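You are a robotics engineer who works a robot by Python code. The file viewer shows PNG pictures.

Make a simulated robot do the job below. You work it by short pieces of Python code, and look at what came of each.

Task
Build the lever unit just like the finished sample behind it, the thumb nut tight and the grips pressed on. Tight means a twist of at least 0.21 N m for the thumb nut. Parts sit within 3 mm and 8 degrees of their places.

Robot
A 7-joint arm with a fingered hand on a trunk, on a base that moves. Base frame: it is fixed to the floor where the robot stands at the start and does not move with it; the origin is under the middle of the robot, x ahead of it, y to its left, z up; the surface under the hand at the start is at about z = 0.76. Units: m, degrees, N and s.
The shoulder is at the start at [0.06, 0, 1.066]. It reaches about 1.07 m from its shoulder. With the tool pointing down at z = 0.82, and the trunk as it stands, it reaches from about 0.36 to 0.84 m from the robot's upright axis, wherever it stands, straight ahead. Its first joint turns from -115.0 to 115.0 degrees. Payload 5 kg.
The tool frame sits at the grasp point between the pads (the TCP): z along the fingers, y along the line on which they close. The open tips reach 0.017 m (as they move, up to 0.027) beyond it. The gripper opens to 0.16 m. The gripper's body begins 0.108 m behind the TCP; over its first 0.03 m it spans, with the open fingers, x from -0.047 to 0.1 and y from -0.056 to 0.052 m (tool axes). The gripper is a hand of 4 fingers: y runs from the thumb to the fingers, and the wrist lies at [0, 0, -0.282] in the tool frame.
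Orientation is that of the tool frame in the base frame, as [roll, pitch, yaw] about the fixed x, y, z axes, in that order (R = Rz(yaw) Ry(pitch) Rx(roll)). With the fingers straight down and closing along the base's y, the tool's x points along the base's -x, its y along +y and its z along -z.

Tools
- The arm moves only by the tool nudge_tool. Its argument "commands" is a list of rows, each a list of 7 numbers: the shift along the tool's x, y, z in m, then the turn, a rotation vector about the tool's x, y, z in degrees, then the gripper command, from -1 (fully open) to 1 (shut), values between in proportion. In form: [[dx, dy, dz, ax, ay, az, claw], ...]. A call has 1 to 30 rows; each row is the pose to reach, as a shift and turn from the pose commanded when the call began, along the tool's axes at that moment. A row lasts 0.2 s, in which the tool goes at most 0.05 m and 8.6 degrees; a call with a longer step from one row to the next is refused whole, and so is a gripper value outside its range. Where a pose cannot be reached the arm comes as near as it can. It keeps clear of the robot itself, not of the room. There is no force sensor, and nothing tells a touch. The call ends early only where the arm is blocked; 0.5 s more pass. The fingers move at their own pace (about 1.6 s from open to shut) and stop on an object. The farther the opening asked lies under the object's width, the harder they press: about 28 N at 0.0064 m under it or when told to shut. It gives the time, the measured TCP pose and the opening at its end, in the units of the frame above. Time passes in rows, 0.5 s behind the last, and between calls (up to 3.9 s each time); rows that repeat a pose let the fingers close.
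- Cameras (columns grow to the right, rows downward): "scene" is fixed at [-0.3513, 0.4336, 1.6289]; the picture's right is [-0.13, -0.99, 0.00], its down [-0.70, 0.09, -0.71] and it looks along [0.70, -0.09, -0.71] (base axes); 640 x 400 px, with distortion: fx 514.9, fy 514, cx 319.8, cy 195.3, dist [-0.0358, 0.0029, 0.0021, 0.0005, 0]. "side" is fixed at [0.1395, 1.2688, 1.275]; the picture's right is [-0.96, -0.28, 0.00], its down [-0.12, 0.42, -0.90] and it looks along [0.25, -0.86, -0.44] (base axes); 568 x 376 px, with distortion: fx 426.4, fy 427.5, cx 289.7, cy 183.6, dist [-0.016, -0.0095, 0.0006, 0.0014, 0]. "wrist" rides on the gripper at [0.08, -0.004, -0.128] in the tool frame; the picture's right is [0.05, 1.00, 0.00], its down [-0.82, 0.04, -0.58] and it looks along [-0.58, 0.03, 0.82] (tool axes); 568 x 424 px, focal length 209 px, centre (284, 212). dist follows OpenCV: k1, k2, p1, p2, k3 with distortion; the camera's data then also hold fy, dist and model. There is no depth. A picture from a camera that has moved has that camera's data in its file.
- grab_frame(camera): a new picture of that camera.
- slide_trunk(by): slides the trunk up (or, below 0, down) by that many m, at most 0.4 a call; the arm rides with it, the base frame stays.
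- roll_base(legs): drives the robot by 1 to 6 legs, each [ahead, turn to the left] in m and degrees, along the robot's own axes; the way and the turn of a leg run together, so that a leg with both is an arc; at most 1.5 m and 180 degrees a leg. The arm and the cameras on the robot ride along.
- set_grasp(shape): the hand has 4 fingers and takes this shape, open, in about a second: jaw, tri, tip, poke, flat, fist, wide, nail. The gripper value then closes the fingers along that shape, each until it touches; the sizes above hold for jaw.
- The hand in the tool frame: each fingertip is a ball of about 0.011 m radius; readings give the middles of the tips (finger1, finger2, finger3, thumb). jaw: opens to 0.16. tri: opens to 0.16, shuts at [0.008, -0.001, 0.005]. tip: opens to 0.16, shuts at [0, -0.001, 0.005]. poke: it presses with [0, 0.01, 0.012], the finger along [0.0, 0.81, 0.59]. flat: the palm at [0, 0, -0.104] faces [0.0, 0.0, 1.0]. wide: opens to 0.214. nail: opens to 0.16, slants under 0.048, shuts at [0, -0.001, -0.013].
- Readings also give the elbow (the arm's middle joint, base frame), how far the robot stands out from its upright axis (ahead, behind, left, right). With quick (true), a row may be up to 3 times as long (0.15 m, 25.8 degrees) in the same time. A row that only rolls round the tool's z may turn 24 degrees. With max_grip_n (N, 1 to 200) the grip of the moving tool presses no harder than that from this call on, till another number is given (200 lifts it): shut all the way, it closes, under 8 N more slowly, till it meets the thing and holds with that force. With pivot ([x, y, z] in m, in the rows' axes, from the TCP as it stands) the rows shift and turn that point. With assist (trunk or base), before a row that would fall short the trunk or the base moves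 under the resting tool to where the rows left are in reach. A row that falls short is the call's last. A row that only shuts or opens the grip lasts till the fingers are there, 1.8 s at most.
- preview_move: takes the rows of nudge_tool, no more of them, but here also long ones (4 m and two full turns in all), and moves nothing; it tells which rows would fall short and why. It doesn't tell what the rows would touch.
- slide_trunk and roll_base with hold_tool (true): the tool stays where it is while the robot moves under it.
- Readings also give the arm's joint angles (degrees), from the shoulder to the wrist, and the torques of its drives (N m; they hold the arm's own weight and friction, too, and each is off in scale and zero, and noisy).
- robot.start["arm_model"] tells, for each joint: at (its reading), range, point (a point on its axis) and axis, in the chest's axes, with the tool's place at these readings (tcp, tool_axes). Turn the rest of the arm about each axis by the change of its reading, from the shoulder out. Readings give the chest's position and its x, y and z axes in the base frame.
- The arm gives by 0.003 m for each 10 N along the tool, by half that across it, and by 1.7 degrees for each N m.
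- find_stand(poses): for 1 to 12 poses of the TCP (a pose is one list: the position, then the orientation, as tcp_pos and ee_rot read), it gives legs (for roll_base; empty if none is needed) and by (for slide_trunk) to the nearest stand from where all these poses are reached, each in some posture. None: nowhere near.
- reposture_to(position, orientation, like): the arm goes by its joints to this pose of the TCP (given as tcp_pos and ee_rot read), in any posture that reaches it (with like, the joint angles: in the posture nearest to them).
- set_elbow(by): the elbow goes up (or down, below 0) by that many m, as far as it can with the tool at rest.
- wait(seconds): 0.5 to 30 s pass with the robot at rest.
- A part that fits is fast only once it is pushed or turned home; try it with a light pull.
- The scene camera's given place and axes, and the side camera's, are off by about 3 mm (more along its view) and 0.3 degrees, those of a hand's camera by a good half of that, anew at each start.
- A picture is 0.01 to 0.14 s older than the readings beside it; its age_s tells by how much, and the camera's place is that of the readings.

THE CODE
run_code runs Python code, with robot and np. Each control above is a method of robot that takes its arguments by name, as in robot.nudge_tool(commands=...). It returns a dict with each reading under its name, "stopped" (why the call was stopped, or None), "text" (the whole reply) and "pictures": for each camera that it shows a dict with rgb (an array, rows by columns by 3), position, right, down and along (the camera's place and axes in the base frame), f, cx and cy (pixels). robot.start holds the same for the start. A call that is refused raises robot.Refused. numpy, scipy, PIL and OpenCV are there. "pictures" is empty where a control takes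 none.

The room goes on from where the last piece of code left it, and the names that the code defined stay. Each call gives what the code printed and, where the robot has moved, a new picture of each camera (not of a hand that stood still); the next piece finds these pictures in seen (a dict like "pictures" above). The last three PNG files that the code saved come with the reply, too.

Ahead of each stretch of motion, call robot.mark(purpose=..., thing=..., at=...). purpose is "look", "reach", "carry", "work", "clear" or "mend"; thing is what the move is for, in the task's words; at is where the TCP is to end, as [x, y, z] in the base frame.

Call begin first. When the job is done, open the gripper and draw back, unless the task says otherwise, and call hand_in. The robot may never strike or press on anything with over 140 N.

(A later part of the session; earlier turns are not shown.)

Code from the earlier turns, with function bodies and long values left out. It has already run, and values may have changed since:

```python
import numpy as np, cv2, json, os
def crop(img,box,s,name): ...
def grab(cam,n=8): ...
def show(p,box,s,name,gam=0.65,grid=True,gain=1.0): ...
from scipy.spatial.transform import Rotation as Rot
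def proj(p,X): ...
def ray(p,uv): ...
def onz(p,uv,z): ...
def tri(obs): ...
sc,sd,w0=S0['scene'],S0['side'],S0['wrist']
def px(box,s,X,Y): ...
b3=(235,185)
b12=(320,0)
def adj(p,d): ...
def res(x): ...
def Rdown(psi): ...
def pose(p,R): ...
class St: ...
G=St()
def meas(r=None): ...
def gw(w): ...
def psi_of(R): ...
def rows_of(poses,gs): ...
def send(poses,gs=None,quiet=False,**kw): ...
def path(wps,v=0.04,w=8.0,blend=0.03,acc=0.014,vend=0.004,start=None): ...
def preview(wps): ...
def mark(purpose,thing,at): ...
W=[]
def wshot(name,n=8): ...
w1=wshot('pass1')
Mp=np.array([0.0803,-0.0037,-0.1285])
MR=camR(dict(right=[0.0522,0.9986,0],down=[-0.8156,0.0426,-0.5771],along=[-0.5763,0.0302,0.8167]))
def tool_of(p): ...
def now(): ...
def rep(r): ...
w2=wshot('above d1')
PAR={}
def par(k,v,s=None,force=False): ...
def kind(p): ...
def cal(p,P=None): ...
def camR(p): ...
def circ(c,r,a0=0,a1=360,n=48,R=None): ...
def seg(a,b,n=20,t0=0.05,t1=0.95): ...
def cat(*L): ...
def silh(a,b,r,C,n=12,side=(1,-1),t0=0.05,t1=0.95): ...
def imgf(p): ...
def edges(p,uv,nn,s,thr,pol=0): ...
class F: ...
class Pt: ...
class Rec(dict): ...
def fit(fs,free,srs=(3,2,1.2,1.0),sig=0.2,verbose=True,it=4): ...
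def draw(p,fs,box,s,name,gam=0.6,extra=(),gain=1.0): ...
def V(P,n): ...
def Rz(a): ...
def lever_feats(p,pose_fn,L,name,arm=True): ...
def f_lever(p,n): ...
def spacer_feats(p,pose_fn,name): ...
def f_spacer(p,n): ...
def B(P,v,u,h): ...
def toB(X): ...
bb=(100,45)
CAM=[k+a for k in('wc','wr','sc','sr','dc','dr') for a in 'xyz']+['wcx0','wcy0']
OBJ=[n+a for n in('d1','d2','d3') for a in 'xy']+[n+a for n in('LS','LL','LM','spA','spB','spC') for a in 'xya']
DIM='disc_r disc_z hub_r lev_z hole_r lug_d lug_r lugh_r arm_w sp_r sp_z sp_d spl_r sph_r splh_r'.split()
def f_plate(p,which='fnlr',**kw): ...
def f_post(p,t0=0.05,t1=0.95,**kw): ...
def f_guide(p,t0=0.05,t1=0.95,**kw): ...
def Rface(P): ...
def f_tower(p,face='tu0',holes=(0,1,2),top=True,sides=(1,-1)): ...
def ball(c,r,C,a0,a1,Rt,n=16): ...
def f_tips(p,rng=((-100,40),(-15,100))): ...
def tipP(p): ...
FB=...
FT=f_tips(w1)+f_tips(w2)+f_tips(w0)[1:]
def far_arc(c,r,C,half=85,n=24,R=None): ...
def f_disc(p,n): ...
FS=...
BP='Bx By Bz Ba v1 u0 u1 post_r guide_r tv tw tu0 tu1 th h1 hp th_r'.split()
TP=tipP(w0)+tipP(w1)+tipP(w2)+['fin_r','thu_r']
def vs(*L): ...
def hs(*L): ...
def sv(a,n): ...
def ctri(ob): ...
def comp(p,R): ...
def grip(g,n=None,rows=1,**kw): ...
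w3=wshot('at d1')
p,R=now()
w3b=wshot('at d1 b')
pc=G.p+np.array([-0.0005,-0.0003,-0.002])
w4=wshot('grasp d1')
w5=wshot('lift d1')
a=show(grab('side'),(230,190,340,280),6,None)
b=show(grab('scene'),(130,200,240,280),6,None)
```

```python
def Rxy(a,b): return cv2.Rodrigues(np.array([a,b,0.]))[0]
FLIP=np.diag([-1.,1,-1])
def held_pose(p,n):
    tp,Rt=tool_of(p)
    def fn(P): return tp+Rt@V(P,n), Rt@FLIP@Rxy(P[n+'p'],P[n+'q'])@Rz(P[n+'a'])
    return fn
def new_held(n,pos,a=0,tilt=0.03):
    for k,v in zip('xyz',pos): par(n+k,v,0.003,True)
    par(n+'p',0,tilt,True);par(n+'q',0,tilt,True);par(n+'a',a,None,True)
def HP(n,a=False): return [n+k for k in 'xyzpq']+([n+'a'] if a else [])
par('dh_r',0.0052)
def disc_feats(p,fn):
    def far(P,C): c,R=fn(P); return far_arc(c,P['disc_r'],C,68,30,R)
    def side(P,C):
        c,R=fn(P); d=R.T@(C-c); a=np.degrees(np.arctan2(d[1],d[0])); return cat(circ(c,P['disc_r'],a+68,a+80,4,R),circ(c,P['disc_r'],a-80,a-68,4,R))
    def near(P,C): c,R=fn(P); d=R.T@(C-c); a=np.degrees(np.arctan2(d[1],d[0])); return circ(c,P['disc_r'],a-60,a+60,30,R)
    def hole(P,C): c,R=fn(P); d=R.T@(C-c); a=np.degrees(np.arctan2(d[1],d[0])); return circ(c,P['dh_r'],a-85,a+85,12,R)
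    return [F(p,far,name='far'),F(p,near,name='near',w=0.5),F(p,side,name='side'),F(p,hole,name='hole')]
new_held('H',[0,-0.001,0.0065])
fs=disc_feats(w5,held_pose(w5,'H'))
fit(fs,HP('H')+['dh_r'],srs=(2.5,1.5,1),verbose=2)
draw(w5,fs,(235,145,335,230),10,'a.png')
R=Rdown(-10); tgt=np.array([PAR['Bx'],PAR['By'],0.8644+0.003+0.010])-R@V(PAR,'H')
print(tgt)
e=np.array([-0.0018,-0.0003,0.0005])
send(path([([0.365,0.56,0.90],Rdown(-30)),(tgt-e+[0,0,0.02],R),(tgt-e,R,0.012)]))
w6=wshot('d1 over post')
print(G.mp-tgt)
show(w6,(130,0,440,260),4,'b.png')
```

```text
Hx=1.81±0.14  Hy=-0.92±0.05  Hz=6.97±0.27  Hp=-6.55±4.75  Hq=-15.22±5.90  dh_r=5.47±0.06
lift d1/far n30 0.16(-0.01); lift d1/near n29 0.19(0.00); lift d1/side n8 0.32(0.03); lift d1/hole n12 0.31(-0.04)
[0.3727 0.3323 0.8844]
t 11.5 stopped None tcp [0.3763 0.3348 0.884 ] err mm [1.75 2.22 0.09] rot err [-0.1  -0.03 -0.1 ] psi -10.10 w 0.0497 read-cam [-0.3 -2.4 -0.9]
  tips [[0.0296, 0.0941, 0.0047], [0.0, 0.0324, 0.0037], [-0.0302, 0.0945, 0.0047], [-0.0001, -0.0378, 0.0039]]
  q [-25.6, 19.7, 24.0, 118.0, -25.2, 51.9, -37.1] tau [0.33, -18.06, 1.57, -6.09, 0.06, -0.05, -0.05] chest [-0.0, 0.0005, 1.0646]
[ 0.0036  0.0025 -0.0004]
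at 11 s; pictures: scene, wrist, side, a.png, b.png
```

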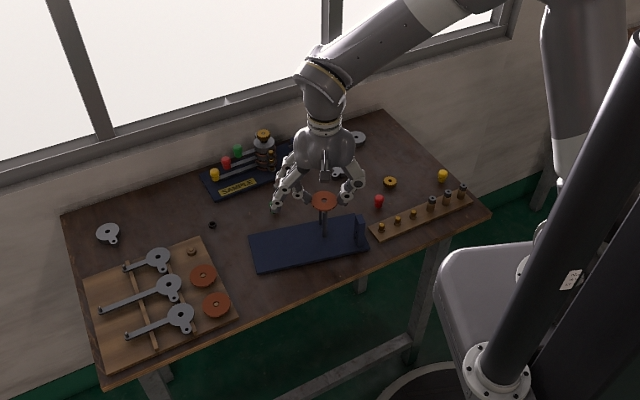

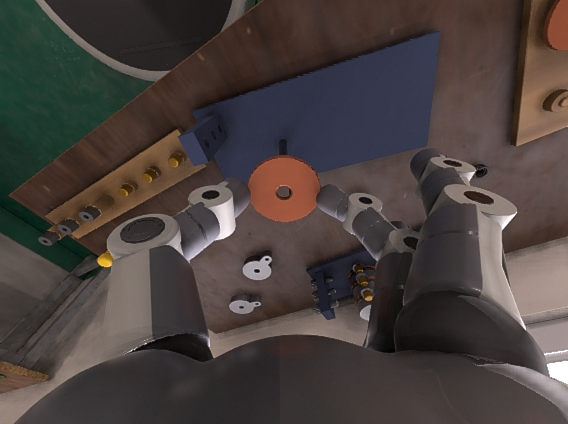

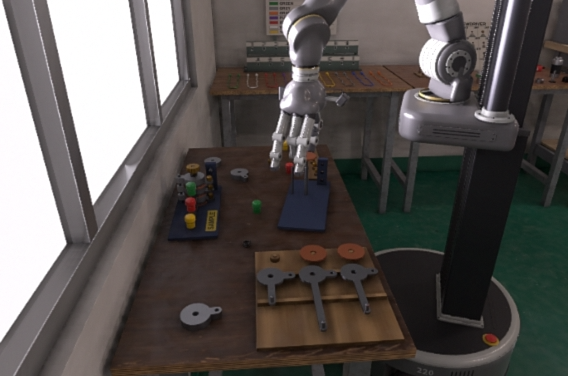

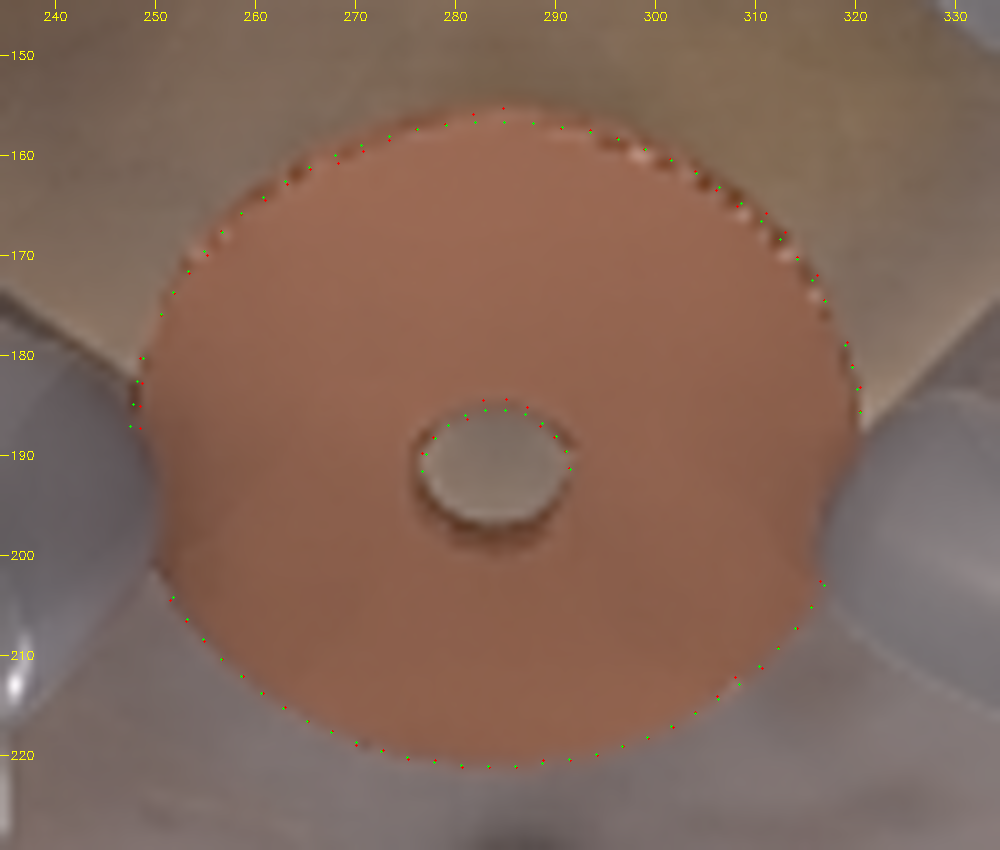

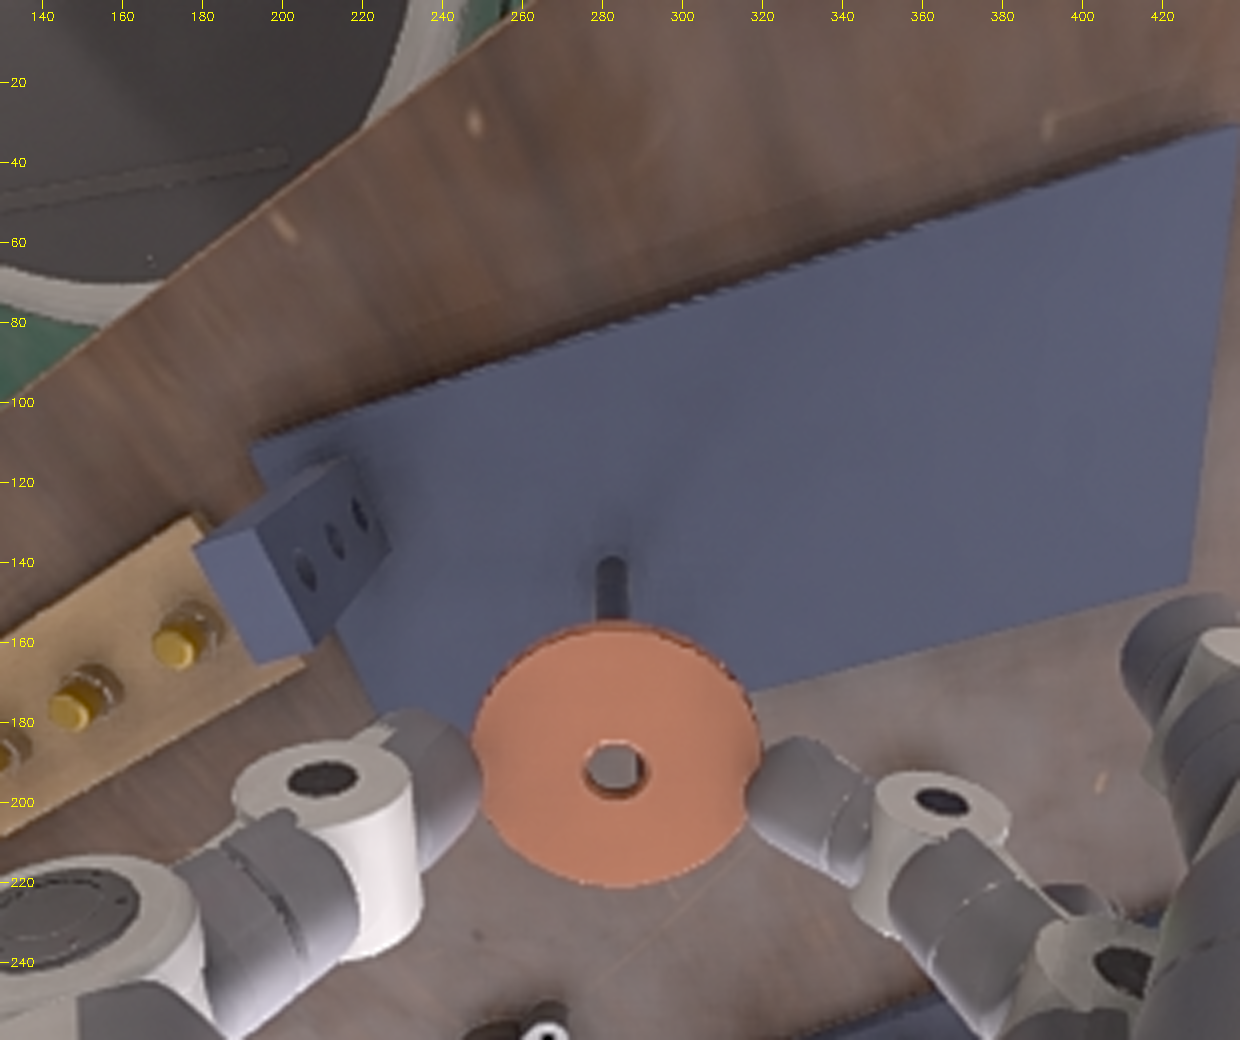

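```python
def notin(*boxes):
    def m(uv):
        ok=np.ones(len(uv),bool)
        for x0,y0,x1,y1 in boxes: ok&=~((uv[:,0]>x0)&(uv[:,0]<x1)&(uv[:,1]>y0)&(uv[:,1]<y1))
        return ok
    return m
def f_foot(p): 
    def fn(P,C): c=B(P,0,0,0); d=C-c; a=np.degrees(np.arctan2(d[1],d[0])); return circ(c,P['post_r'],a-70,a+70,10)
    return [F(p,fn,name='foot')]
n6=f_plate(w6,'fln')+f_post(w6,0.03,0.35)+f_tower(w6)+f_foot(w6)
for f in n6: f.mask=notin((185,152,323,300),(400,145,568,300))
n6+=f_spacer(w6,'spB')+f_spacer(w6,'spC')
n35=[]
for p in(w3,w5):
    n35+=f_lever(p,'LS')+f_lever(p,'LL')+f_disc(p,'d2')+f_disc(p,'d3')+f_spacer(p,'spA')+f_tower(p,top=False)
FB+=f_plate(w1,'n')
BP=list(dict.fromkeys(BP+['v0']))
FA=FS+FB+FT+n6+n35
for f in n6+n35+FB: f.assoc(2)
fit(FA,CAM+OBJ+DIM+BP+TP,srs=(0,1.2,1.0),verbose=1)
def stat(fs): print('; '.join('%s/%s n%d %.2f(%.2f)'%(f.p.get('name',kind(f.p)),f.name,len(r),np.median(np.abs(r/f.w)) if len(r) else 0,np.median(r/f.w) if len(r) else 0) for f in fs for r in [f.res(PAR)]))
stat(n6)
def disc_feats(p,fn):
    def ang(P,C): c,R=fn(P); d=R.T@(C-c); return c,R,np.degrees(np.arctan2(d[1],d[0]))
    def far(P,C): c,R,a=ang(P,C); return circ(c,P['disc_r'],a+112,a+248,30,R)
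    def near(P,C): c,R,a=ang(P,C); return circ(c-R[:,2]*P['disc_t'],P['disc_r'],a-75,a+75,30,R)
    def hole(P,C): c,R,a=ang(P,C); return circ(c,P['dh_r'],a+100,a+260,12,R)
    def hole2(P,C): c,R,a=ang(P,C); return circ(c-R[:,2]*P['disc_t'],P['dh_r'],a+120,a+240,8,R)
    return [F(p,far,name='far'),F(p,near,name='near'),F(p,hole,name='hole'),F(p,hole2,name='hole2')]
fs=disc_feats(w6,held_pose(w6,'H'))
fit(fs,HP('H')+['dh_r','disc_t'],srs=(1.5,1,0.8),verbose=2)
c,R=held_pose(w6,'H')(PAR); print('disc in plate frame',toB(c)*1e3,R[:,2])
draw(w6,fs+n6,(235,130,335,230),10,'a.png',extra=[circ(B(PAR,0,0,0.097),0.004)[0]])
```

```text
wcx=-0.47±0.20  wcy=1.32±0.27  wcz=0.39±0.38  wrx=2.15±0.23  wry=2.56±0.27  wrz=5.43±0.35  scx=6.74±0.87  scy=5.20±1.07  scz=-8.80±1.17  srx=-1.35±0.75  sry=0.28±1.04  srz=-0.82±0.66  dcx=1.79±0.90  dcy=4.70±0.85  dcz=3.08±1.28  drx=5.35±1.50  dry=1.08±1.32  drz=-4.01±0.65  wcx0=-242.56±100.93  wcy0=-1389.56±89.34  d1x=362.88±0.20  d1y=616.30±0.22  d2x=291.07±0.19  d2y=589.43±0.25  d3x=220.39±0.21  d3y=563.12±0.28  LSx=349.44±0.18  LSy=682.90±0.22  LSa=360.32±0.67  LLx=277.04±0.20  LLy=655.93±0.24  LLa=360.20±1.68  LMx=204.90±0.26  LMy=628.75±0.32  LMa=364.05±2.94  spAx=441.54±0.19  spAy=801.51±0.20  spAa=-2610.25±1.19  spBx=583.58±0.17  spBy=260.21±0.18  spBa=2445.62±2.51  spCx=692.45±0.19  spCy=205.19±0.18  spCa=1807.46±3.20  disc_r=26.86±0.05  disc_z=781.68±0.42  hub_r=25.01±0.02  lev_z=782.07±0.38  hole_r=5.22±0.02  lug_d=36.26±0.05  lug_r=8.97±0.03  lugh_r=3.41±0.03  arm_w=6.06±0.02  sp_r=25.19±0.02  sp_z=774.02±0.39  sp_d=35.12±0.05  spl_r=8.06±0.03  sph_r=5.02±0.03  splh_r=3.47±0.03  Bx=370.03±0.17  By=334.87±0.22  Bz=769.43±0.38  Ba=143.69±0.56  v1=48.08±0.06  u0=85.45±0.09  u1=159.97±0.10  post_r=4.47±0.03  guide_r=2.48±0.05  tv=-35.73±0.04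  tw=12.80±0.03  tu0=-57.65±0.06  tu1=-71.43±0.11  th=75.97±0.18  h1=16.49±0.15  hp=22.93±0.04  th_r=4.19±0.02  v0=60.87±0.05  start_fy=90.50±0.50  start_ty=-91.88±0.27  start_fz=6.40±0.50  start_tz=4.61±0.27  pass1_fy=55.98±0.26  pass1_ty=-62.78±0.24  pass1_fz=8.27±0.28  pass1_tz=3.60±0.27  above d1_fy=46.11±0.25  above d1_ty=-46.00±0.23  above d1_fz=5.58±0.27  above d1_tz=3.60±0.27  fin_r=9.87±0.12  thu_r=13.09±0.12
d1 over post/plf n12 0.81(-0.81); d1 over post/pll n20 0.22(0.20); d1 over post/pln n30 0.54(0.45); d1 over post/post n28 0.09(0.01); d1 over post/th0 n16 0.08(-0.04); d1 over post/th1 n16 0.16(0.04); d1 over post/th2 n16 0.11(0.07); d1 over post/tside1 n9 0.27(0.27); d1 over post/tside-1 n14 0.28(0.26); d1 over post/ttoptu0 n7 0.09(0.09); d1 over post/ttoptu1 n5 0.16(0.16); d1 over post/foot n10 0.59(0.59); d1 over post/spBhub n44 0.12(-0.01); d1 over post/spBhole n16 0.12(0.03); d1 over post/spBlugh n12 0.18(0.18); d1 over post/spBlug n12 0.13(-0.08); d1 over post/spChub n44 0.12(-0.00); d1 over post/spChole n16 0.07(0.06); d1 over post/spClugh n12 0.07(0.05); d1 over post/spClug n12 0.09(-0.09)
Hx=1.74±0.15  Hy=0.28±0.06  Hz=6.28±0.30  Hp=64.67±5.46  Hq=0.53±7.15  dh_r=6.03±0.07  disc_t=4.42±0.18
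d1 over post/far n29 0.14(-0.01); d1 over post/near n25 0.35(-0.02); d1 over post/hole n10 0.19(-0.02); d1 over post/hole2 n8 0.11(-0.04)
disc in plate frame [  4.6114  -0.1275 108.2531] [-0.0113 -0.0619  0.998 ]
at 11 s; pictures: a.png
```

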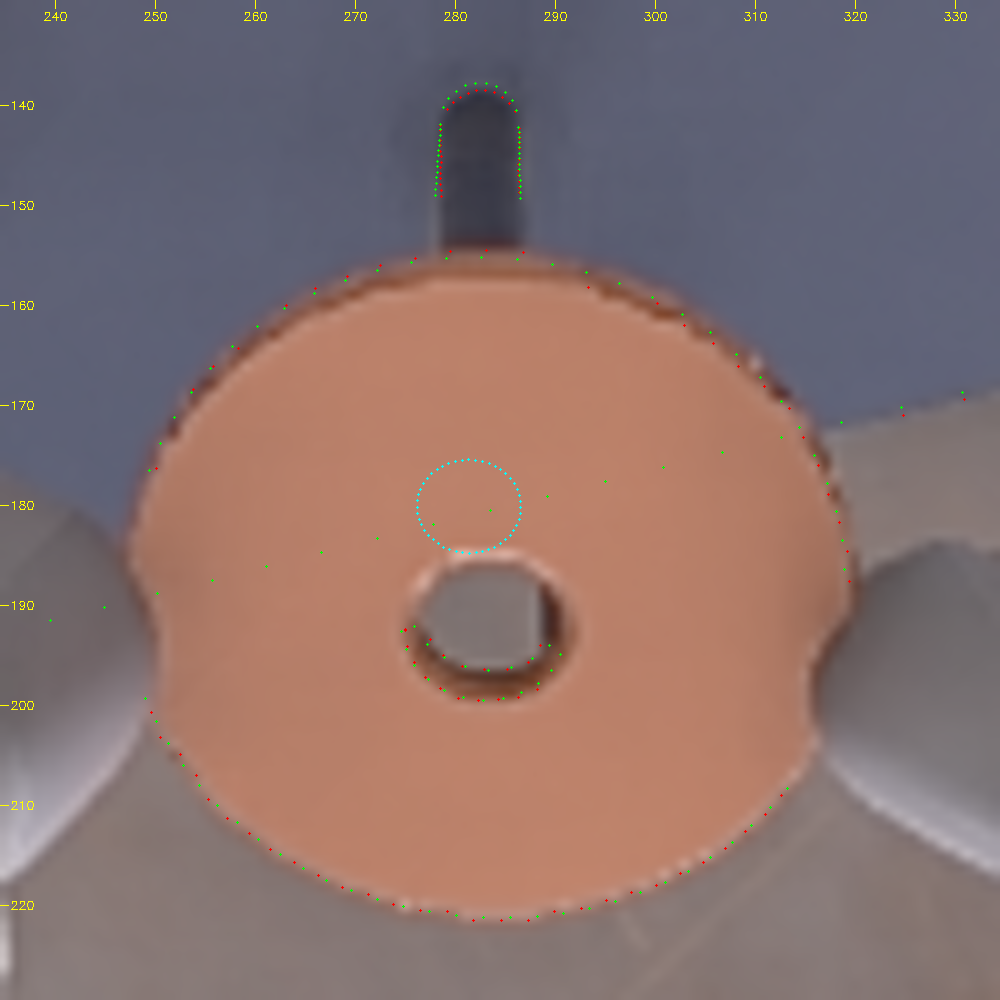

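```python
def cal(p,P=None):
    P=P or PAR; k=kind(p)
    if '_R' not in p: p['_R']=camR(p); p['_Rt']=p['_R'].T@MR
    dc=np.array([P[k+'c'+a] for a in 'xyz']); dr=np.array([P[k+'r'+a] for a in 'xyz'])
    q={kk:p[kk] for kk in('f','cx','cy','fy','dist') if kk in p}
    if k=='w':
        q['cx']+=P['wcx0']; q['cy']+=P['wcy0']; q['f']+=P['wf']
        tp,Rt=tool_true(p,P)
        q['position']=tp+Rt@(Mp+dc); q['R']=MR@cv2.Rodrigues(dr)[0].T@Rt.T
        return q
    q['position']=p['position']+dc; q['R']=p['_R']@cv2.Rodrigues(dr)[0].T
    return q
def tool_true(p,P=None):
    P=P or PAR
    if '_tool' not in p: p['_tool']=tool_of(p)
    tp,Rt=p['_tool']; n=p.get('name')
    if n is not None and n+'_dx' in P:
        return tp+np.array([P[n+'_d'+a] for a in 'xyz']), cv2.Rodrigues(np.array([P[n+'_r'+a] for a in 'xyz']))[0]@Rt
    return tp,Rt
def PP(p,sp_=0.001,sr_=0.002):
    n=p['name']
    for a in 'xyz': par(n+'_d'+a,0,sp_); par(n+'_r'+a,0,sr_)
    return [n+'_'+k+a for k in 'dr' for a in 'xyz']
def held_pose(p,n):
    def fn(P): tp,Rt=tool_true(p,P); return tp+Rt@V(P,n), Rt@FLIP@Rxy(P[n+'p'],P[n+'q'])@Rz(P[n+'a'])
    return fn
def f_tips(p,rng=((-100,40),(-15,100))):
    n=p['name']; tips=p['tips']
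    par(n+'_fy',tips[1][1],0.0005);par(n+'_ty',tips[3][1],0.0005);par(n+'_fz',tips[1][2],0.0005);par(n+'_tz',tips[3][2],0.0005)
    def fin(P,C): tp,Rt=tool_true(p,P); return ball(tp+Rt@[0,P[n+'_fy'],P[n+'_fz']],P['fin_r'],C,*rng[0],Rt)
    def thu(P,C): tp,Rt=tool_true(p,P); return ball(tp+Rt@[0,P[n+'_ty'],P[n+'_tz']],P['thu_r'],C,*rng[1],Rt)
    return [F(p,fin,name='fin'),F(p,thu,name='thu')]
FT2=f_tips(w1)+f_tips(w2)+f_tips(w0)[1:]
for a,b in zip(FT2,FT): a.e,a.n,a.ok=b.e,b.n,b.ok
FT=FT2
WP=[w0,w1,w2,w3,w5,w6]; PPs=sum([PP(p) for p in WP],[])
FA=FS+FB+FT+n6+n35
fit(FA,CAM+OBJ+DIM+BP+TP+PPs,srs=(0,1.5,1.0),verbose=1)
stat(n6+FB)
for p in WP:
    tp,Rt=tool_true(p); print(p['name'],'off',(tp-p['_tool'][0])*1e3,np.degrees([PAR[p['name']+'_r'+a] for a in 'xyz']).round(2),'true-cmd',(tp-p['cp'])*1e3,'read-true',(p['tcp']-tp)*1e3)
```

```text
wcx=-0.74±0.32  wcy=-1.36±0.33  wcz=0.57±0.55  wrx=0.80±0.89  wry=0.05±1.01  wrz=0.66±1.34  scx=5.38±1.20  scy=0.72±1.44  scz=-2.50±1.50  srx=-1.83±0.84  sry=4.27±1.16  srz=2.61±1.37  dcx=-1.31±1.36  dcy=3.09±1.34  dcz=3.66±1.37  drx=6.52±1.51  dry=3.30±1.32  drz=-0.56±1.36  wcx0=-99.63±170.16  wcy0=-602.96±179.61  d1x=361.58±0.53  d1y=614.73±0.51  d2x=289.82±0.50  d2y=587.51±0.53  d3x=218.46±0.52  d3y=560.44±0.57  LSx=347.68±0.55  LSy=681.97±0.53  LSa=364.16±1.38  LLx=275.26±0.54  LLy=654.40±0.54  LLa=365.34±2.02  LMx=202.90±0.55  LMy=626.90±0.60  LMa=366.75±3.20  spAx=439.08±0.66  spAy=801.17±0.60  spAa=-2606.58±1.62  spBx=583.41±0.67  spBy=257.64±0.62  spBa=2449.13±2.77  spCx=692.42±0.81  spCy=203.00±0.73  spCa=1810.21±3.47  disc_r=26.83±0.05  disc_z=779.81±0.76  hub_r=25.07±0.04  lev_z=780.98±0.75  hole_r=5.37±0.01  lug_d=36.22±0.06  lug_r=9.04±0.03  lugh_r=3.40±0.02  arm_w=6.05±0.02  sp_r=25.12±0.04  sp_z=773.04±0.76  sp_d=35.19±0.06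  spl_r=8.02±0.03  sph_r=5.18±0.03  splh_r=3.56±0.02  Bx=369.97±0.53  By=330.96±0.54  Bz=768.25±0.77  Ba=148.88±1.42  v1=48.05±0.08  u0=84.94±0.15  u1=160.56±0.22  post_r=4.51±0.03  guide_r=2.41±0.05  tv=-36.08±0.07  tw=12.88±0.03  tu0=-57.77±0.12  tu1=-71.60±0.16  th=75.53±0.28  h1=15.81±0.26  hp=23.00±0.05  th_r=4.32±0.02  v0=61.20±0.11  start_fy=90.50±0.50  start_ty=-93.08±0.34  start_fz=6.40±0.50  start_tz=4.47±0.30  pass1_fy=54.61±0.34  pass1_ty=-64.18±0.27  pass1_fz=8.46±0.31  pass1_tz=3.55±0.28  above d1_fy=44.39±0.32  above d1_ty=-47.57±0.25  above d1_fz=5.52±0.30  above d1_tz=3.78±0.27  fin_r=10.36±0.12  thu_r=12.53±0.12  start_dx=-0.13±0.61  start_dy=-1.22±0.58  start_dz=0.52±0.55  start_rx=2.27±1.00  start_ry=0.43±1.23  start_rz=-0.54±0.81  pass1_dx=0.48±0.43  pass1_dy=-0.40±0.48  pass1_dz=0.29±0.44  pass1_rx=-1.68±1.29  pass1_ry=3.33±1.00  pass1_rz=-1.15±0.85  above d1_dx=-0.80±0.44  above d1_dy=0.72±0.46  above d1_dz=-0.36±0.43  above d1_rx=-0.32±0.89  above d1_ry=0.96±0.94  above d1_rz=0.30±0.80  at d1_dx=-0.18±0.44  at d1_dy=1.38±0.45  at d1_dz=-0.57±0.44  at d1_rx=-2.03±0.88  at d1_ry=-0.83±0.94  at d1_rz=1.97±0.80  lift d1_dx=0.71±0.44  lift d1_dy=0.90±0.45  lift d1_dz=0.61±0.43  lift d1_rx=-0.87±0.88  lift d1_ry=-0.68±0.93  lift d1_rz=-0.08±0.80  d1 over post_dx=-0.54±0.47  d1 over post_dy=-1.81±0.47  d1 over post_dz=-0.61±0.42  d1 over post_rx=1.41±1.17  d1 over post_ry=-0.97±1.02  d1 over post_rz=0.28±0.84
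d1 over post/plf n12 0.49(-0.49); d1 over post/pll n20 0.21(-0.09); d1 over post/pln n30 0.68(0.68); d1 over post/post n28 0.15(-0.03); d1 over post/th0 n16 0.11(-0.11); d1 over post/th1 n16 0.13(-0.03); d1 over post/th2 n16 0.15(-0.03); d1 over post/tside1 n9 0.03(-0.01); d1 over post/tside-1 n14 0.13(0.06); d1 over post/ttoptu0 n7 0.05(0.05); d1 over post/ttoptu1 n5 0.14(0.14); d1 over post/foot n10 0.18(0.18); d1 over post/spBhub n44 0.05(-0.01); d1 over post/spBhole n16 0.11(0.11); d1 over post/spBlugh n12 0.27(0.27); d1 over post/spBlug n12 0.08(-0.08); d1 over post/spChub n44 0.11(-0.06); d1 over post/spChole n16 0.13(0.13); d1 over post/spClugh n12 0.09(0.09); d1 over post/spClug n12 0.04(-0.03); pass1/plf n29 0.15(0.10); pass1/pll n13 0.20(0.19); pass1/plr n20 0.04(-0.04); start/plf n30 0.13(-0.03); start/pll n10 0.06(-0.06); start/plr n20 0.10(0.04); sc/plf n27 0.10(-0.03); sc/plr n12 0.32(0.28); sd/plf n30 0.12(-0.06); pass1/post n28 0.20(-0.01); pass1/guide n28 0.13(-0.07); sd/post n16 0.13(0.12); sd/guide n28 0.25(-0.25); sc/post n19 0.36(0.09); sc/guide n25 0.19(-0.19); pass1/th0 n16 0.10(-0.04); pass1/th1 n16 0.09(-0.03); pass1/th2 n16 0.10(-0.08); pass1/tside1 n14 0.16(-0.01); pass1/tside-1 n10 0.22(-0.17); pass1/ttoptu0 n10 0.06(-0.02); pass1/ttoptu1 n10 0.14(-0.13); above d1/th0 n15 0.14(0.10); above d1/th1 n16 0.13(-0.04); above d1/th2 n16 0.14(-0.03); above d1/tside1 n14 0.04(0.01); above d1/tside-1 n13 0.04(-0.00); above d1/post n27 0.15(0.09); pass1/pln n17 0.48(-0.48)
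start off [-0.1343 -1.2199  0.5212] [ 0.13  0.02 -0.03] true-cmd [-0.6162 -1.13    0.7322] read-true [ 0.6162  1.63   -0.3322]
pass1 off [ 0.4814 -0.3972  0.2885] [-0.1   0.19 -0.07] true-cmd [-2.0102  0.1807  0.7346] read-true [-1.0898 -0.3807 -1.2346]
above d1 off [-0.7963  0.7201 -0.3616] [-0.02  0.06  0.02] true-cmd [-2.7256  0.1449 -0.3085] read-true [-0.5744 -0.8449 -0.5915]
at d1 off [-0.1778  1.3831 -0.5737] [-0.12 -0.05  0.11] true-cmd [-1.6498  0.7144  1.2201] read-true [-0.4113 -1.0097 -0.467 ]
lift d1 off [0.7113 0.8985 0.6093] [-0.05 -0.04 -0.  ] true-cmd [-0.5525  0.5919 -0.3127] read-true [-0.5086 -0.8873 -0.5343]
d1 over post off [-0.5367 -1.808  -0.6126] [ 0.08 -0.06  0.02] true-cmd [ 1.2145  0.4133 -0.5259] read-true [ 0.2659 -0.6238 -0.2474]
at 11 s; pictures: none, as the robot has not moved
```

```python
a=draw(w6,n6,(320,140,440,180),10,None); b=draw(w6,n6,(250,55,370,95),10,None); c=draw(w1,FB,(200,85,320,125),10,None); d=draw(w1,FB,(140,10,260,55),10,None)
sv(vs(a,b),'a.png'); sv(vs(c,d),'b.png')
```

```text
at 11 s; pictures: a.png, b.png
```

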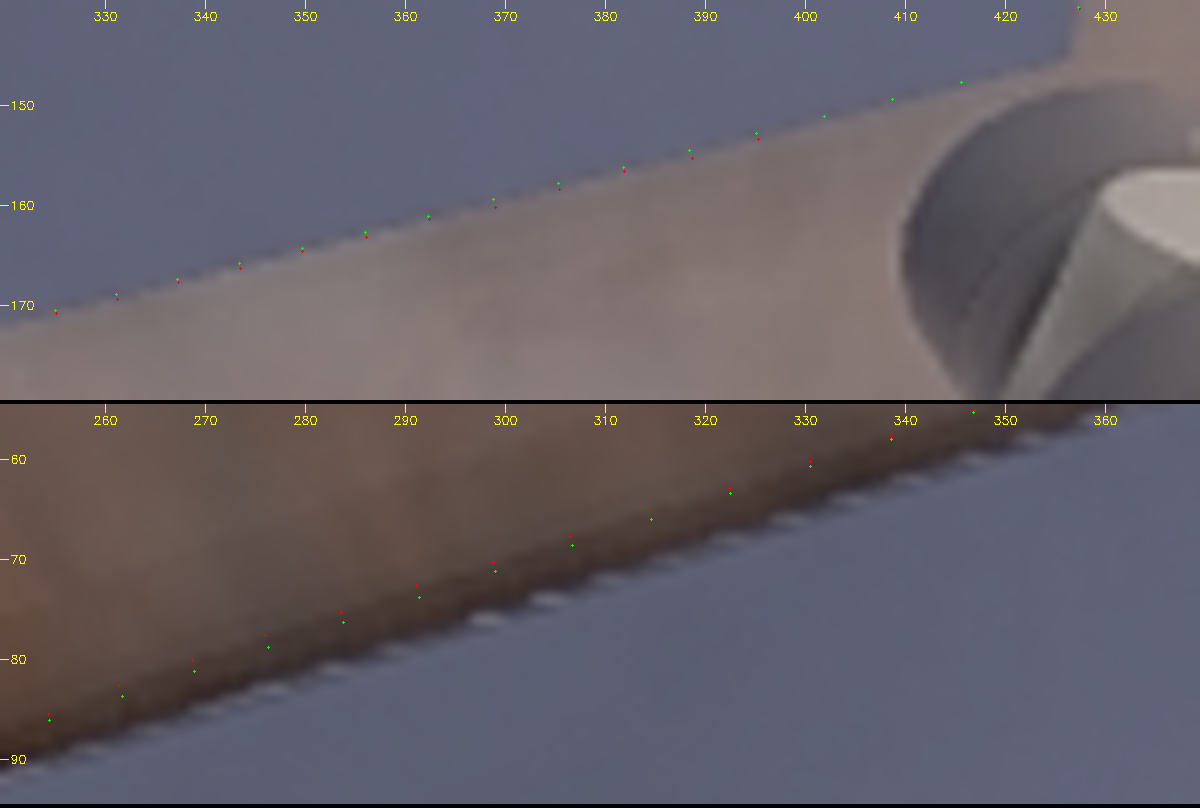

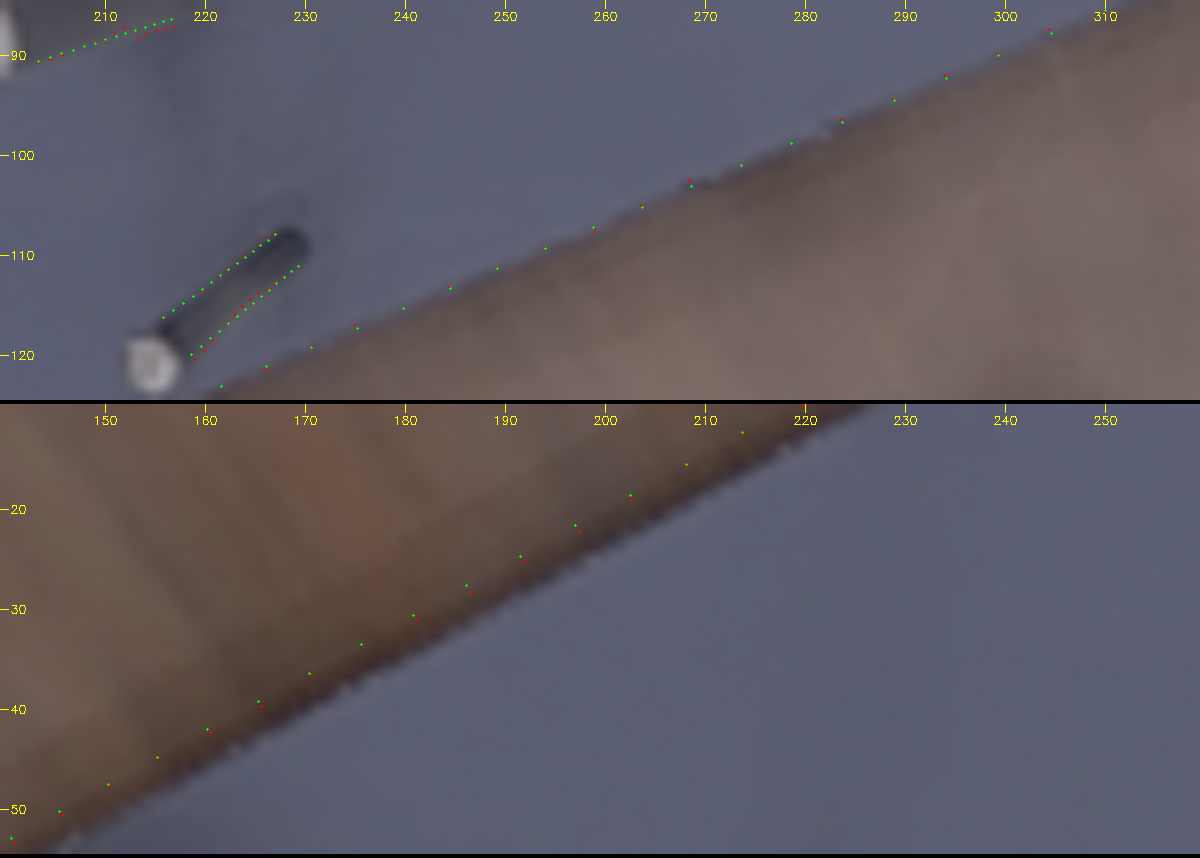

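```python
PAR['v0']=0.058
fit(FA,CAM+OBJ+DIM+BP+TP+PPs,srs=(1.5,1.0),verbose=0)
def pp(ks): print('  '.join('%s=%.2f'%(k,PAR[k]*1e3) for k in ks))
pp(CAM+BP+DIM); stat(n6[:5]+FB[:6]+FB[-1:])
for p in WP:
    tp,Rt=tool_true(p); print(p['name'],'off',(tp-p['_tool'][0])*1e3,np.degrees([PAR[p['name']+'_r'+a] for a in 'xyz']).round(2),'true-cmd',(tp-p['cp'])*1e3,'read-true',(p['tcp']-tp)*1e3)
par('disc_t',0.003,0.0003,True); new_held('H',V(PAR,'H'),tilt=0.015)
def disc_feats(p,fn):
    def ang(P,C): c,R=fn(P); d=R.T@(C-c); return c,R,np.degrees(np.arctan2(d[1],d[0]))
    def far(P,C): c,R,a=ang(P,C); return circ(c,P['disc_r'],a+112,a+248,30,R)
    def near(P,C): c,R,a=ang(P,C); return circ(c,P['disc_r'],a-80,a+80,34,R)
    def hole(P,C): c,R,a=ang(P,C); return circ(c,P['dh_r'],a+100,a+260,12,R)
    def hole2(P,C): c,R,a=ang(P,C); return circ(c,P['dh_r'],a-60,a+60,8,R)
    return [F(p,far,name='far'),F(p,near,name='near',pol=1),F(p,hole,name='hole',pol=-1),F(p,hole2,name='hole2',pol=-1)]
fs=disc_feats(w6,held_pose(w6,'H')); PAR['dh_r']=0.0055
fit(fs,HP('H')+['dh_r'],srs=(2,1.2,0.8),verbose=2)
c,R=held_pose(w6,'H')(PAR); print('disc in plate frame',toB(c)*1e3,R[:,2])
draw(w6,fs+n6,(235,130,335,230),10,'a.png')
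print('post top',toB(ctri([(w1,px(bb,9,822,400)),(w0,px(b12,8,205,68)),(w2,px((0,260),8,393,750))])[0]),'shoulder',toB(ctri([(w1,px(bb,9,872,388)),(w2,px((0,260),8,520,600))])[0]),'guide',toB(ctri([(w1,px(bb,9,1036,690)),(w0,px(b12,8,167,345)),(sc,px(b3,8,681,119))])[0]))
```

```text
wcx=-0.69  wcy=-1.42  wcz=0.56  wrx=-0.04  wry=0.08  wrz=0.12  scx=5.79  scy=0.93  scz=-2.32  srx=-2.13  sry=4.42  srz=2.80  dcx=-1.46  dcy=2.25  dcz=3.76  drx=7.13  dry=3.02  drz=-0.16  wcx0=42.90  wcy0=-659.37  Bx=370.12  By=330.94  Bz=768.75  Ba=147.82  v1=47.97  u0=84.60  u1=160.47  post_r=4.53  guide_r=2.42  tv=-36.00  tw=12.90  tu0=-58.11  tu1=-71.96  th=74.57  h1=14.75  hp=23.02  th_r=4.32  v0=57.88  disc_r=26.81  disc_z=779.88  hub_r=25.04  lev_z=781.16  hole_r=5.36  lug_d=36.19  lug_r=9.03  lugh_r=3.39  arm_w=6.04  sp_r=25.12  sp_z=773.34  sp_d=35.18  spl_r=8.02  sph_r=5.18  splh_r=3.56
d1 over post/plf n12 0.13(-0.13); d1 over post/pll n20 0.21(-0.03); d1 over post/pln n30 0.46(0.28); d1 over post/post n28 0.17(-0.05); d1 over post/th0 n16 0.10(-0.10); pass1/plf n29 0.18(0.06); pass1/pll n14 0.15(0.05); pass1/plr n20 0.03(-0.03); start/plf n30 0.18(-0.05); start/pll n11 0.14(-0.01); start/plr n20 0.10(0.05); pass1/pln n19 0.21(-0.21)
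start off [-0.3976 -0.8806  0.4243] [ 0.1  -0.03 -0.05] true-cmd [-0.8796 -0.7907  0.6352] read-true [ 0.8796  1.2907 -0.2352]
pass1 off [ 0.402  -0.8085  0.3876] [-0.    0.13 -0.04] true-cmd [-2.0896 -0.2306  0.8337] read-true [-1.0104  0.0306 -1.3337]
above d1 off [-0.6719  0.7255 -0.4617] [0.   0.07 0.  ] true-cmd [-2.6012  0.1503 -0.4086] read-true [-0.6988 -0.8503 -0.4914]
at d1 off [-0.0581  1.4023 -0.6378] [-0.08 -0.02  0.1 ] true-cmd [-1.5301  0.7336  1.1559] read-true [-0.5309 -1.029  -0.4028]
lift d1 off [0.8314 0.9066 0.5237] [-0.02 -0.02 -0.02] true-cmd [-0.4324  0.6001 -0.3982] read-true [-0.6287 -0.8955 -0.4487]
d1 over post off [-0.5868 -1.6995 -0.3959] [ 0.   -0.04  0.07] true-cmd [ 1.1644  0.5218 -0.3092] read-true [ 0.3159 -0.7323 -0.4641]
Hx=1.67±0.14  Hy=-0.55±0.05  Hz=6.33±0.28  Hp=-25.39±4.45  Hq=6.56±5.63  dh_r=6.83±0.07
d1 over post/far n29 0.17(0.01); d1 over post/near n23 0.26(0.01); d1 over post/hole n6 0.26(-0.21); d1 over post/hole2 n7 0.40(0.16)
disc in plate frame [  4.0756   1.3465 108.4732] [0.0097 0.0256 0.9996]
post top [-0.0002  0.0011  0.0952] shoulder [0.0002 0.0002 0.077 ] guide [0.0354 0.0005 0.0773]
at 11 s; pictures: a.png
```

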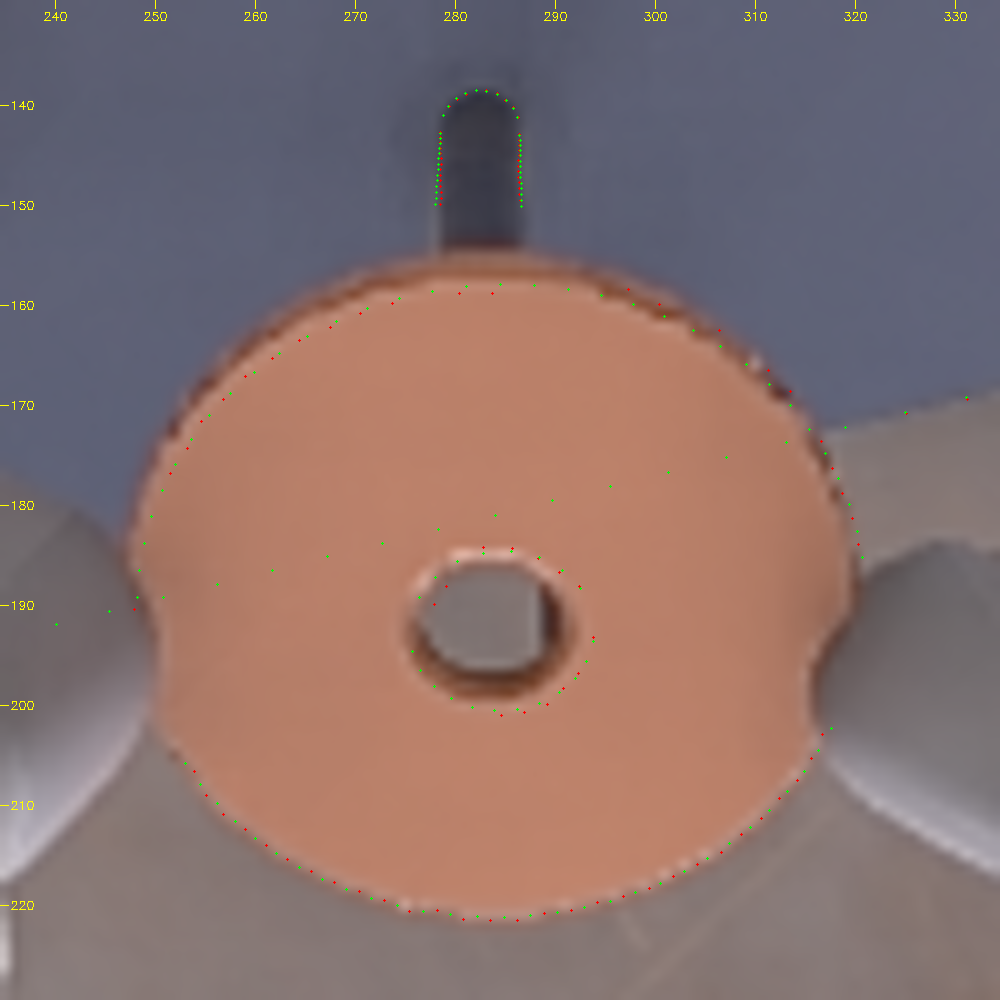

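```python
def base_tool(p):
    tp,Rt=tool_of(p); return 0.35*tp+0.65*p['tcp'],Rt
for p in W: p['_tool']=base_tool(p)
def wshot(name,n=8):
    p=grab('wrist',n); p['name']=name; p['tcp'],p['Rt']=meas(); p['cp']=G.p.copy(); p['cR']=G.R.copy(); p['tips']=np.array(G.r['fingertips']); p['_tool']=base_tool(p); W.append(p); return p
def rep(r):
    G.r=r; p,R=now(); p=0.35*p+0.65*np.array(r['tcp_pos']); G.mp,G.mR=p,R
    G.log.append({k:v for k,v in r.items() if k not in('pictures','text')}|{'cp':G.p.copy(),'cR':G.R.copy(),'cg':G.g,'mp':p,'mR':R})
    print('t',r['t'],'stopped',r['stopped'],'tcp',p,'err mm',np.round((p-G.p)*1e3,2),'rot err',np.round(Rot.from_matrix(R@G.R.T).as_rotvec(degrees=True),2),'psi %.2f'%psi_of(R),'w',r['width'])
    print('  tips',r['fingertips']); print('  q',r['joint angles'],'tau',r['joint torques'],'chest z',r['chest position'][2])
def PP(p,sp_=0.0005,sr_=0.0012):
    n=p['name']
    for a in 'xyz': par(n+'_d'+a,0,sp_,True); par(n+'_r'+a,0,sr_,True)
    return [n+'_'+k+a for k in 'dr' for a in 'xyz']
PPs=sum([PP(p) for p in WP],[])
fit(FA,CAM+OBJ+DIM+BP+TP+PPs,srs=(0,0,1.0),verbose=0)
pp(CAM+BP+DIM+OBJ)
for p in WP:
    tp,Rt=tool_true(p); print(p['name'],'off',(tp-p['_tool'][0])*1e3,np.degrees([PAR[p['name']+'_r'+a] for a in 'xyz']).round(2),'true-cmd',(tp-p['cp'])*1e3,'read-true',(p['tcp']-tp)*1e3)
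def disc_feats(p,fn):
    def ang(P,C): c,R=fn(P); d=R.T@(C-c); return c,R,np.degrees(np.arctan2(d[1],d[0]))
    def far(P,C): c,R,a=ang(P,C); return circ(c,P['disc_r'],a+112,a+248,30,R)
    def near(P,C): c,R,a=ang(P,C); return circ(c,P['disc_r'],a-80,a+80,34,R)
    def hole(P,C): c,R,a=ang(P,C); return circ(c,P['dh_r'],a+100,a+260,12,R)
    def hole2(P,C): c,R,a=ang(P,C); return circ(c,P['dh_r'],a-60,a+60,8,R)
    return [F(p,far,name='far'),F(p,near,name='near',pol=-1),F(p,hole,name='hole',pol=1),F(p,hole2,name='hole2',pol=1)]
fs=disc_feats(w6,held_pose(w6,'H')); PAR['dh_r']=0.0055;new_held('H',V(PAR,'H'),tilt=0.015)
fit(fs,HP('H')+['dh_r'],srs=(2,1.2,0.8),verbose=2)
c,R=held_pose(w6,'H')(PAR); print('disc in plate frame',toB(c)*1e3,R[:,2])
draw(w6,fs+n6,(235,130,335,230),10,'a.png')
```

```text
wcx=-0.55  wcy=-1.54  wcz=0.35  wrx=0.25  wry=0.33  wrz=-1.31  scx=6.28  scy=0.13  scz=-3.33  srx=-2.52  sry=4.27  srz=4.10  dcx=-2.50  dcy=0.83  dcz=3.24  drx=6.96  dry=3.23  drz=1.11  wcx0=30.27  wcy0=-734.59  Bx=369.93  By=330.85  Bz=768.87  Ba=149.46  v1=47.96  u0=84.55  u1=160.30  post_r=4.52  guide_r=2.43  tv=-35.96  tw=12.89  tu0=-58.06  tu1=-71.91  th=74.44  h1=14.70  hp=22.99  th_r=4.32  v0=57.80  disc_r=26.77  disc_z=780.02  hub_r=25.01  lev_z=781.31  hole_r=5.35  lug_d=36.13  lug_r=9.02  lugh_r=3.39  arm_w=6.03  sp_r=25.09  sp_z=773.41  sp_d=35.14  spl_r=8.01  sph_r=5.17  splh_r=3.56  d1x=361.05  d1y=614.34  d2x=289.50  d2y=587.12  d3x=218.39  d3y=560.05  LSx=347.05  LSy=681.40  LSa=365.33  LLx=274.87  LLy=653.81  LLa=366.90  LMx=202.66  LMy=626.25  LMa=368.17  spAx=438.13  spAy=800.53  spAa=-2604.99  spBx=583.33  spBy=258.11  spBa=2451.54  spCx=692.44  spCy=203.72  spCa=1812.57
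start off [-0.4589 -0.6176 -0.0381] [ 0.06  0.   -0.04] true-cmd [-0.6276 -0.2611  0.2957] read-true [0.6276 0.7611 0.1043]
pass1 off [ 0.5491 -0.3417  0.5298] [-0.    0.09 -0.03] true-cmd [-2.3379 -0.2694  0.3609] read-true [-0.7621  0.0694 -0.8609]
above d1 off [-0.1281  0.2151 -0.1952] [ 0.01  0.06 -0.  ] true-cmd [-2.9484 -0.4412 -0.7616] read-true [-0.3516 -0.2588 -0.1384]
at d1 off [-0.0253  0.577  -0.2616] [-0.07 -0.02  0.09] true-cmd [-1.8802  0.1509  0.8557] read-true [-0.1809 -0.4463 -0.1026]
lift d1 off [0.3498 0.3175 0.1373] [-0.01 -0.03 -0.03] true-cmd [-0.7822  0.0182 -0.7358] read-true [-0.2789 -0.3136 -0.1111]
d1 over post off [-0.3915 -0.1768 -0.1697] [ 0.   -0.05  0.07] true-cmd [ 1.1836  0.4639 -0.642 ] read-true [ 0.2968 -0.6744 -0.1313]
Hx=2.20±0.12  Hy=-1.50±0.03  Hz=5.66±0.23  Hp=25.58±3.89  Hq=-1.99±4.46  dh_r=6.09±0.05
d1 over post/far n30 0.19(0.06); d1 over post/near n34 0.13(-0.02); d1 over post/hole n12 0.18(-0.18); d1 over post/hole2 n8 0.27(0.27)
disc in plate frame [  3.4798   0.6073 108.6991] [-0.0078 -0.023   0.9997]
at 11 s; pictures: a.png
```

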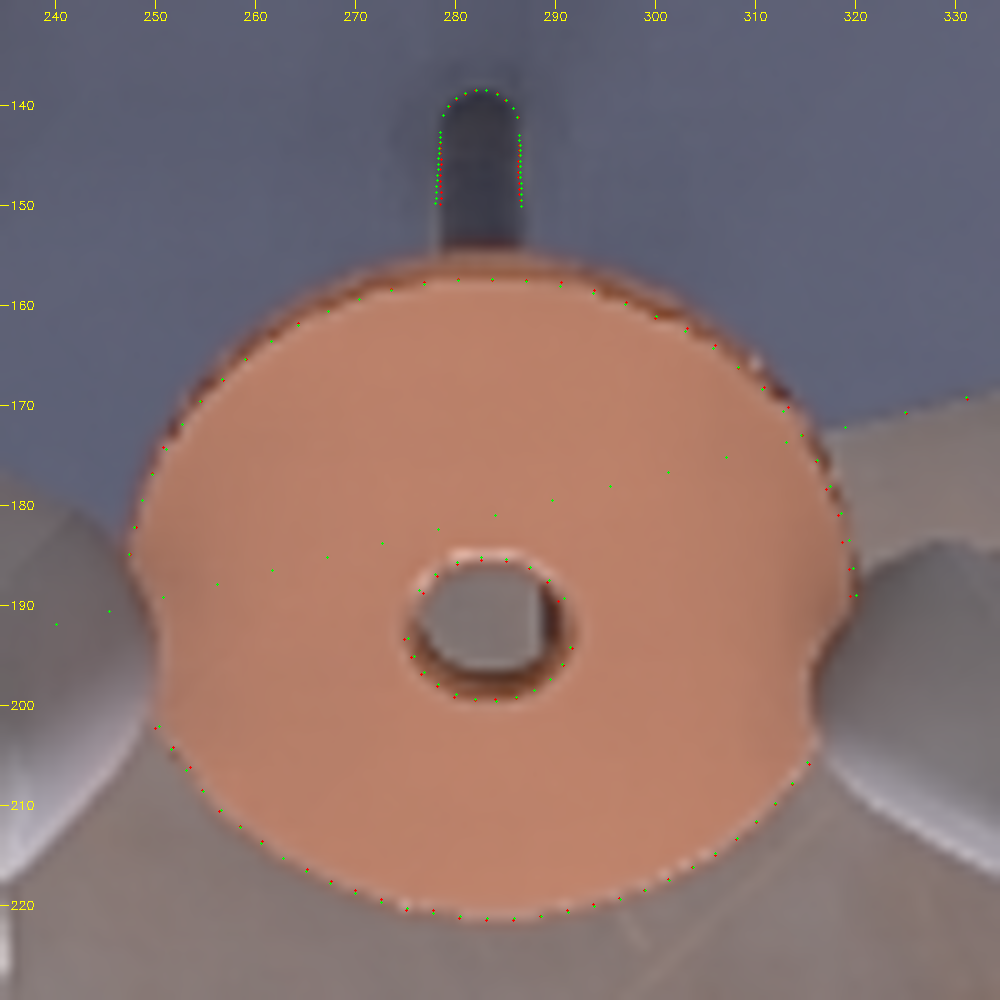

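```python
def fromB(d): return Rz(PAR['Ba'])@np.array(d,float)
def handmask(uv):
    poly=np.array([[0,424],[0,340],[85,340],[95,235],[150,200],[175,178],[225,170],[250,175],[318,175],[335,178],[400,190],[405,145],[460,140],[568,170],[568,424]],np.float32)
    return np.array([cv2.pointPolygonTest(poly,(float(u),float(v)),False)<0 for u,v in uv])
def occl(p,shapes):
    """mask: outside the hand and outside the convex hulls of the given point sets"""
    q=cal(p); hulls=[cv2.convexHull(proj(q,X).astype(np.float32)) for X in shapes]
    def m(uv):
        ok=handmask(uv)
        for h in hulls: ok&=np.array([cv2.pointPolygonTest(h,(float(u),float(v)),True)<-2.5 for u,v in uv])
        return ok
    return m
def tower_pts(): P=PAR; return np.array([B(P,P['tv']+a*P['tw'],P[u],h) for a in(1,-1) for u in('tu0','tu1') for h in(0,P['th'])])
def locate(p,shapes,extra=(),plate='flnr',post=(0.03,0.9),tower=True,verbose=True,srs=(2,1.2,1.0)):
    ks=PP(p); m=occl(p,shapes); m2=occl(p,list(shapes)+[tower_pts()])
    fs=f_plate(p,plate)
    for f in fs: f.mask=m2; f.w=0.5
    g=(f_post(p,*post) if post else [])+(f_tower(p) if tower else [])
    for f in g: f.mask=m
    fs+=g+list(extra)
    fit(fs,ks,srs=srs,verbose=0)
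    tp,Rt=tool_true(p); p['fs']=fs
    if verbose: print('locate: off',((tp-p['_tool'][0])*1e3).round(2),'rot',np.degrees([PAR[p['name']+'_r'+a] for a in 'xyz']).round(2),'true-cmd',((tp-p['cp'])*1e3).round(2)); stat([f for f in fs if f.ok.sum()>3])
    return fs
send(path([(G.p+fromB([-0.0037,-0.0006,-0.002]),G.R),(G.p+fromB([-0.0037,-0.0006,-0.007]),G.R)],v=0.005,blend=0.002))
w7=wshot('d1 tip')
c,R=held_pose(w7,'H')(PAR)
fl=locate(w7,[circ(c,0.028)[0]],f_foot(w7))
fs=disc_feats(w7,held_pose(w7,'H')); fit(fs,HP('H'),srs=(1.2,0.8),verbose=1)
c,R=held_pose(w7,'H')(PAR); print('disc in plate frame',toB(c)*1e3,R[:,2])
draw(w7,fs+fl,(235,130,335,230),10,'a.png',extra=[circ(B(PAR,0,0,0.095),0.004)[0]])
```

```text
t 12.2 stopped None tcp [0.3725 0.3323 0.8773] err mm [1.58 0.85 0.38] rot err [-0.23 -0.1  -0.25] psi -10.25 w 0.0497
  tips [[0.0296, 0.0941, 0.0047], [0.0, 0.0324, 0.0037], [-0.0302, 0.0945, 0.0047], [-0.0001, -0.0378, 0.0039]]
  q [-26.0, 20.0, 23.9, 118.7, -25.2, 50.8, -36.0] tau [0.38, -18.58, 1.92, -6.42, 0.15, 0.09, -0.19] chest z 1.0646
locate: off [-0.6   0.77 -0.13] rot [0.04 0.06 0.05] true-cmd [0.98 1.62 0.25]
d1 tip/plf n12 0.22(-0.22); d1 tip/pll n19 0.22(-0.10); d1 tip/pln n30 0.55(0.27); d1 tip/post n8 0.29(0.02); d1 tip/th0 n15 0.14(-0.03); d1 tip/th1 n16 0.14(-0.14); d1 tip/th2 n16 0.22(-0.21); d1 tip/tside1 n14 0.05(-0.05); d1 tip/tside-1 n14 0.06(-0.02); d1 tip/ttoptu0 n10 0.06(0.05); d1 tip/ttoptu1 n10 0.12(-0.02); d1 tip/foot n10 0.06(0.00)
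Hx=2.23±0.12  Hy=-1.50±0.03  Hz=5.66±0.23  Hp=25.51±3.86  Hq=-0.66±4.51
disc in plate frame [ -0.2802   1.1858 102.5973] [-0.0059 -0.0216  0.9997]
at 12 s; pictures: scene, wrist, side, a.png
```

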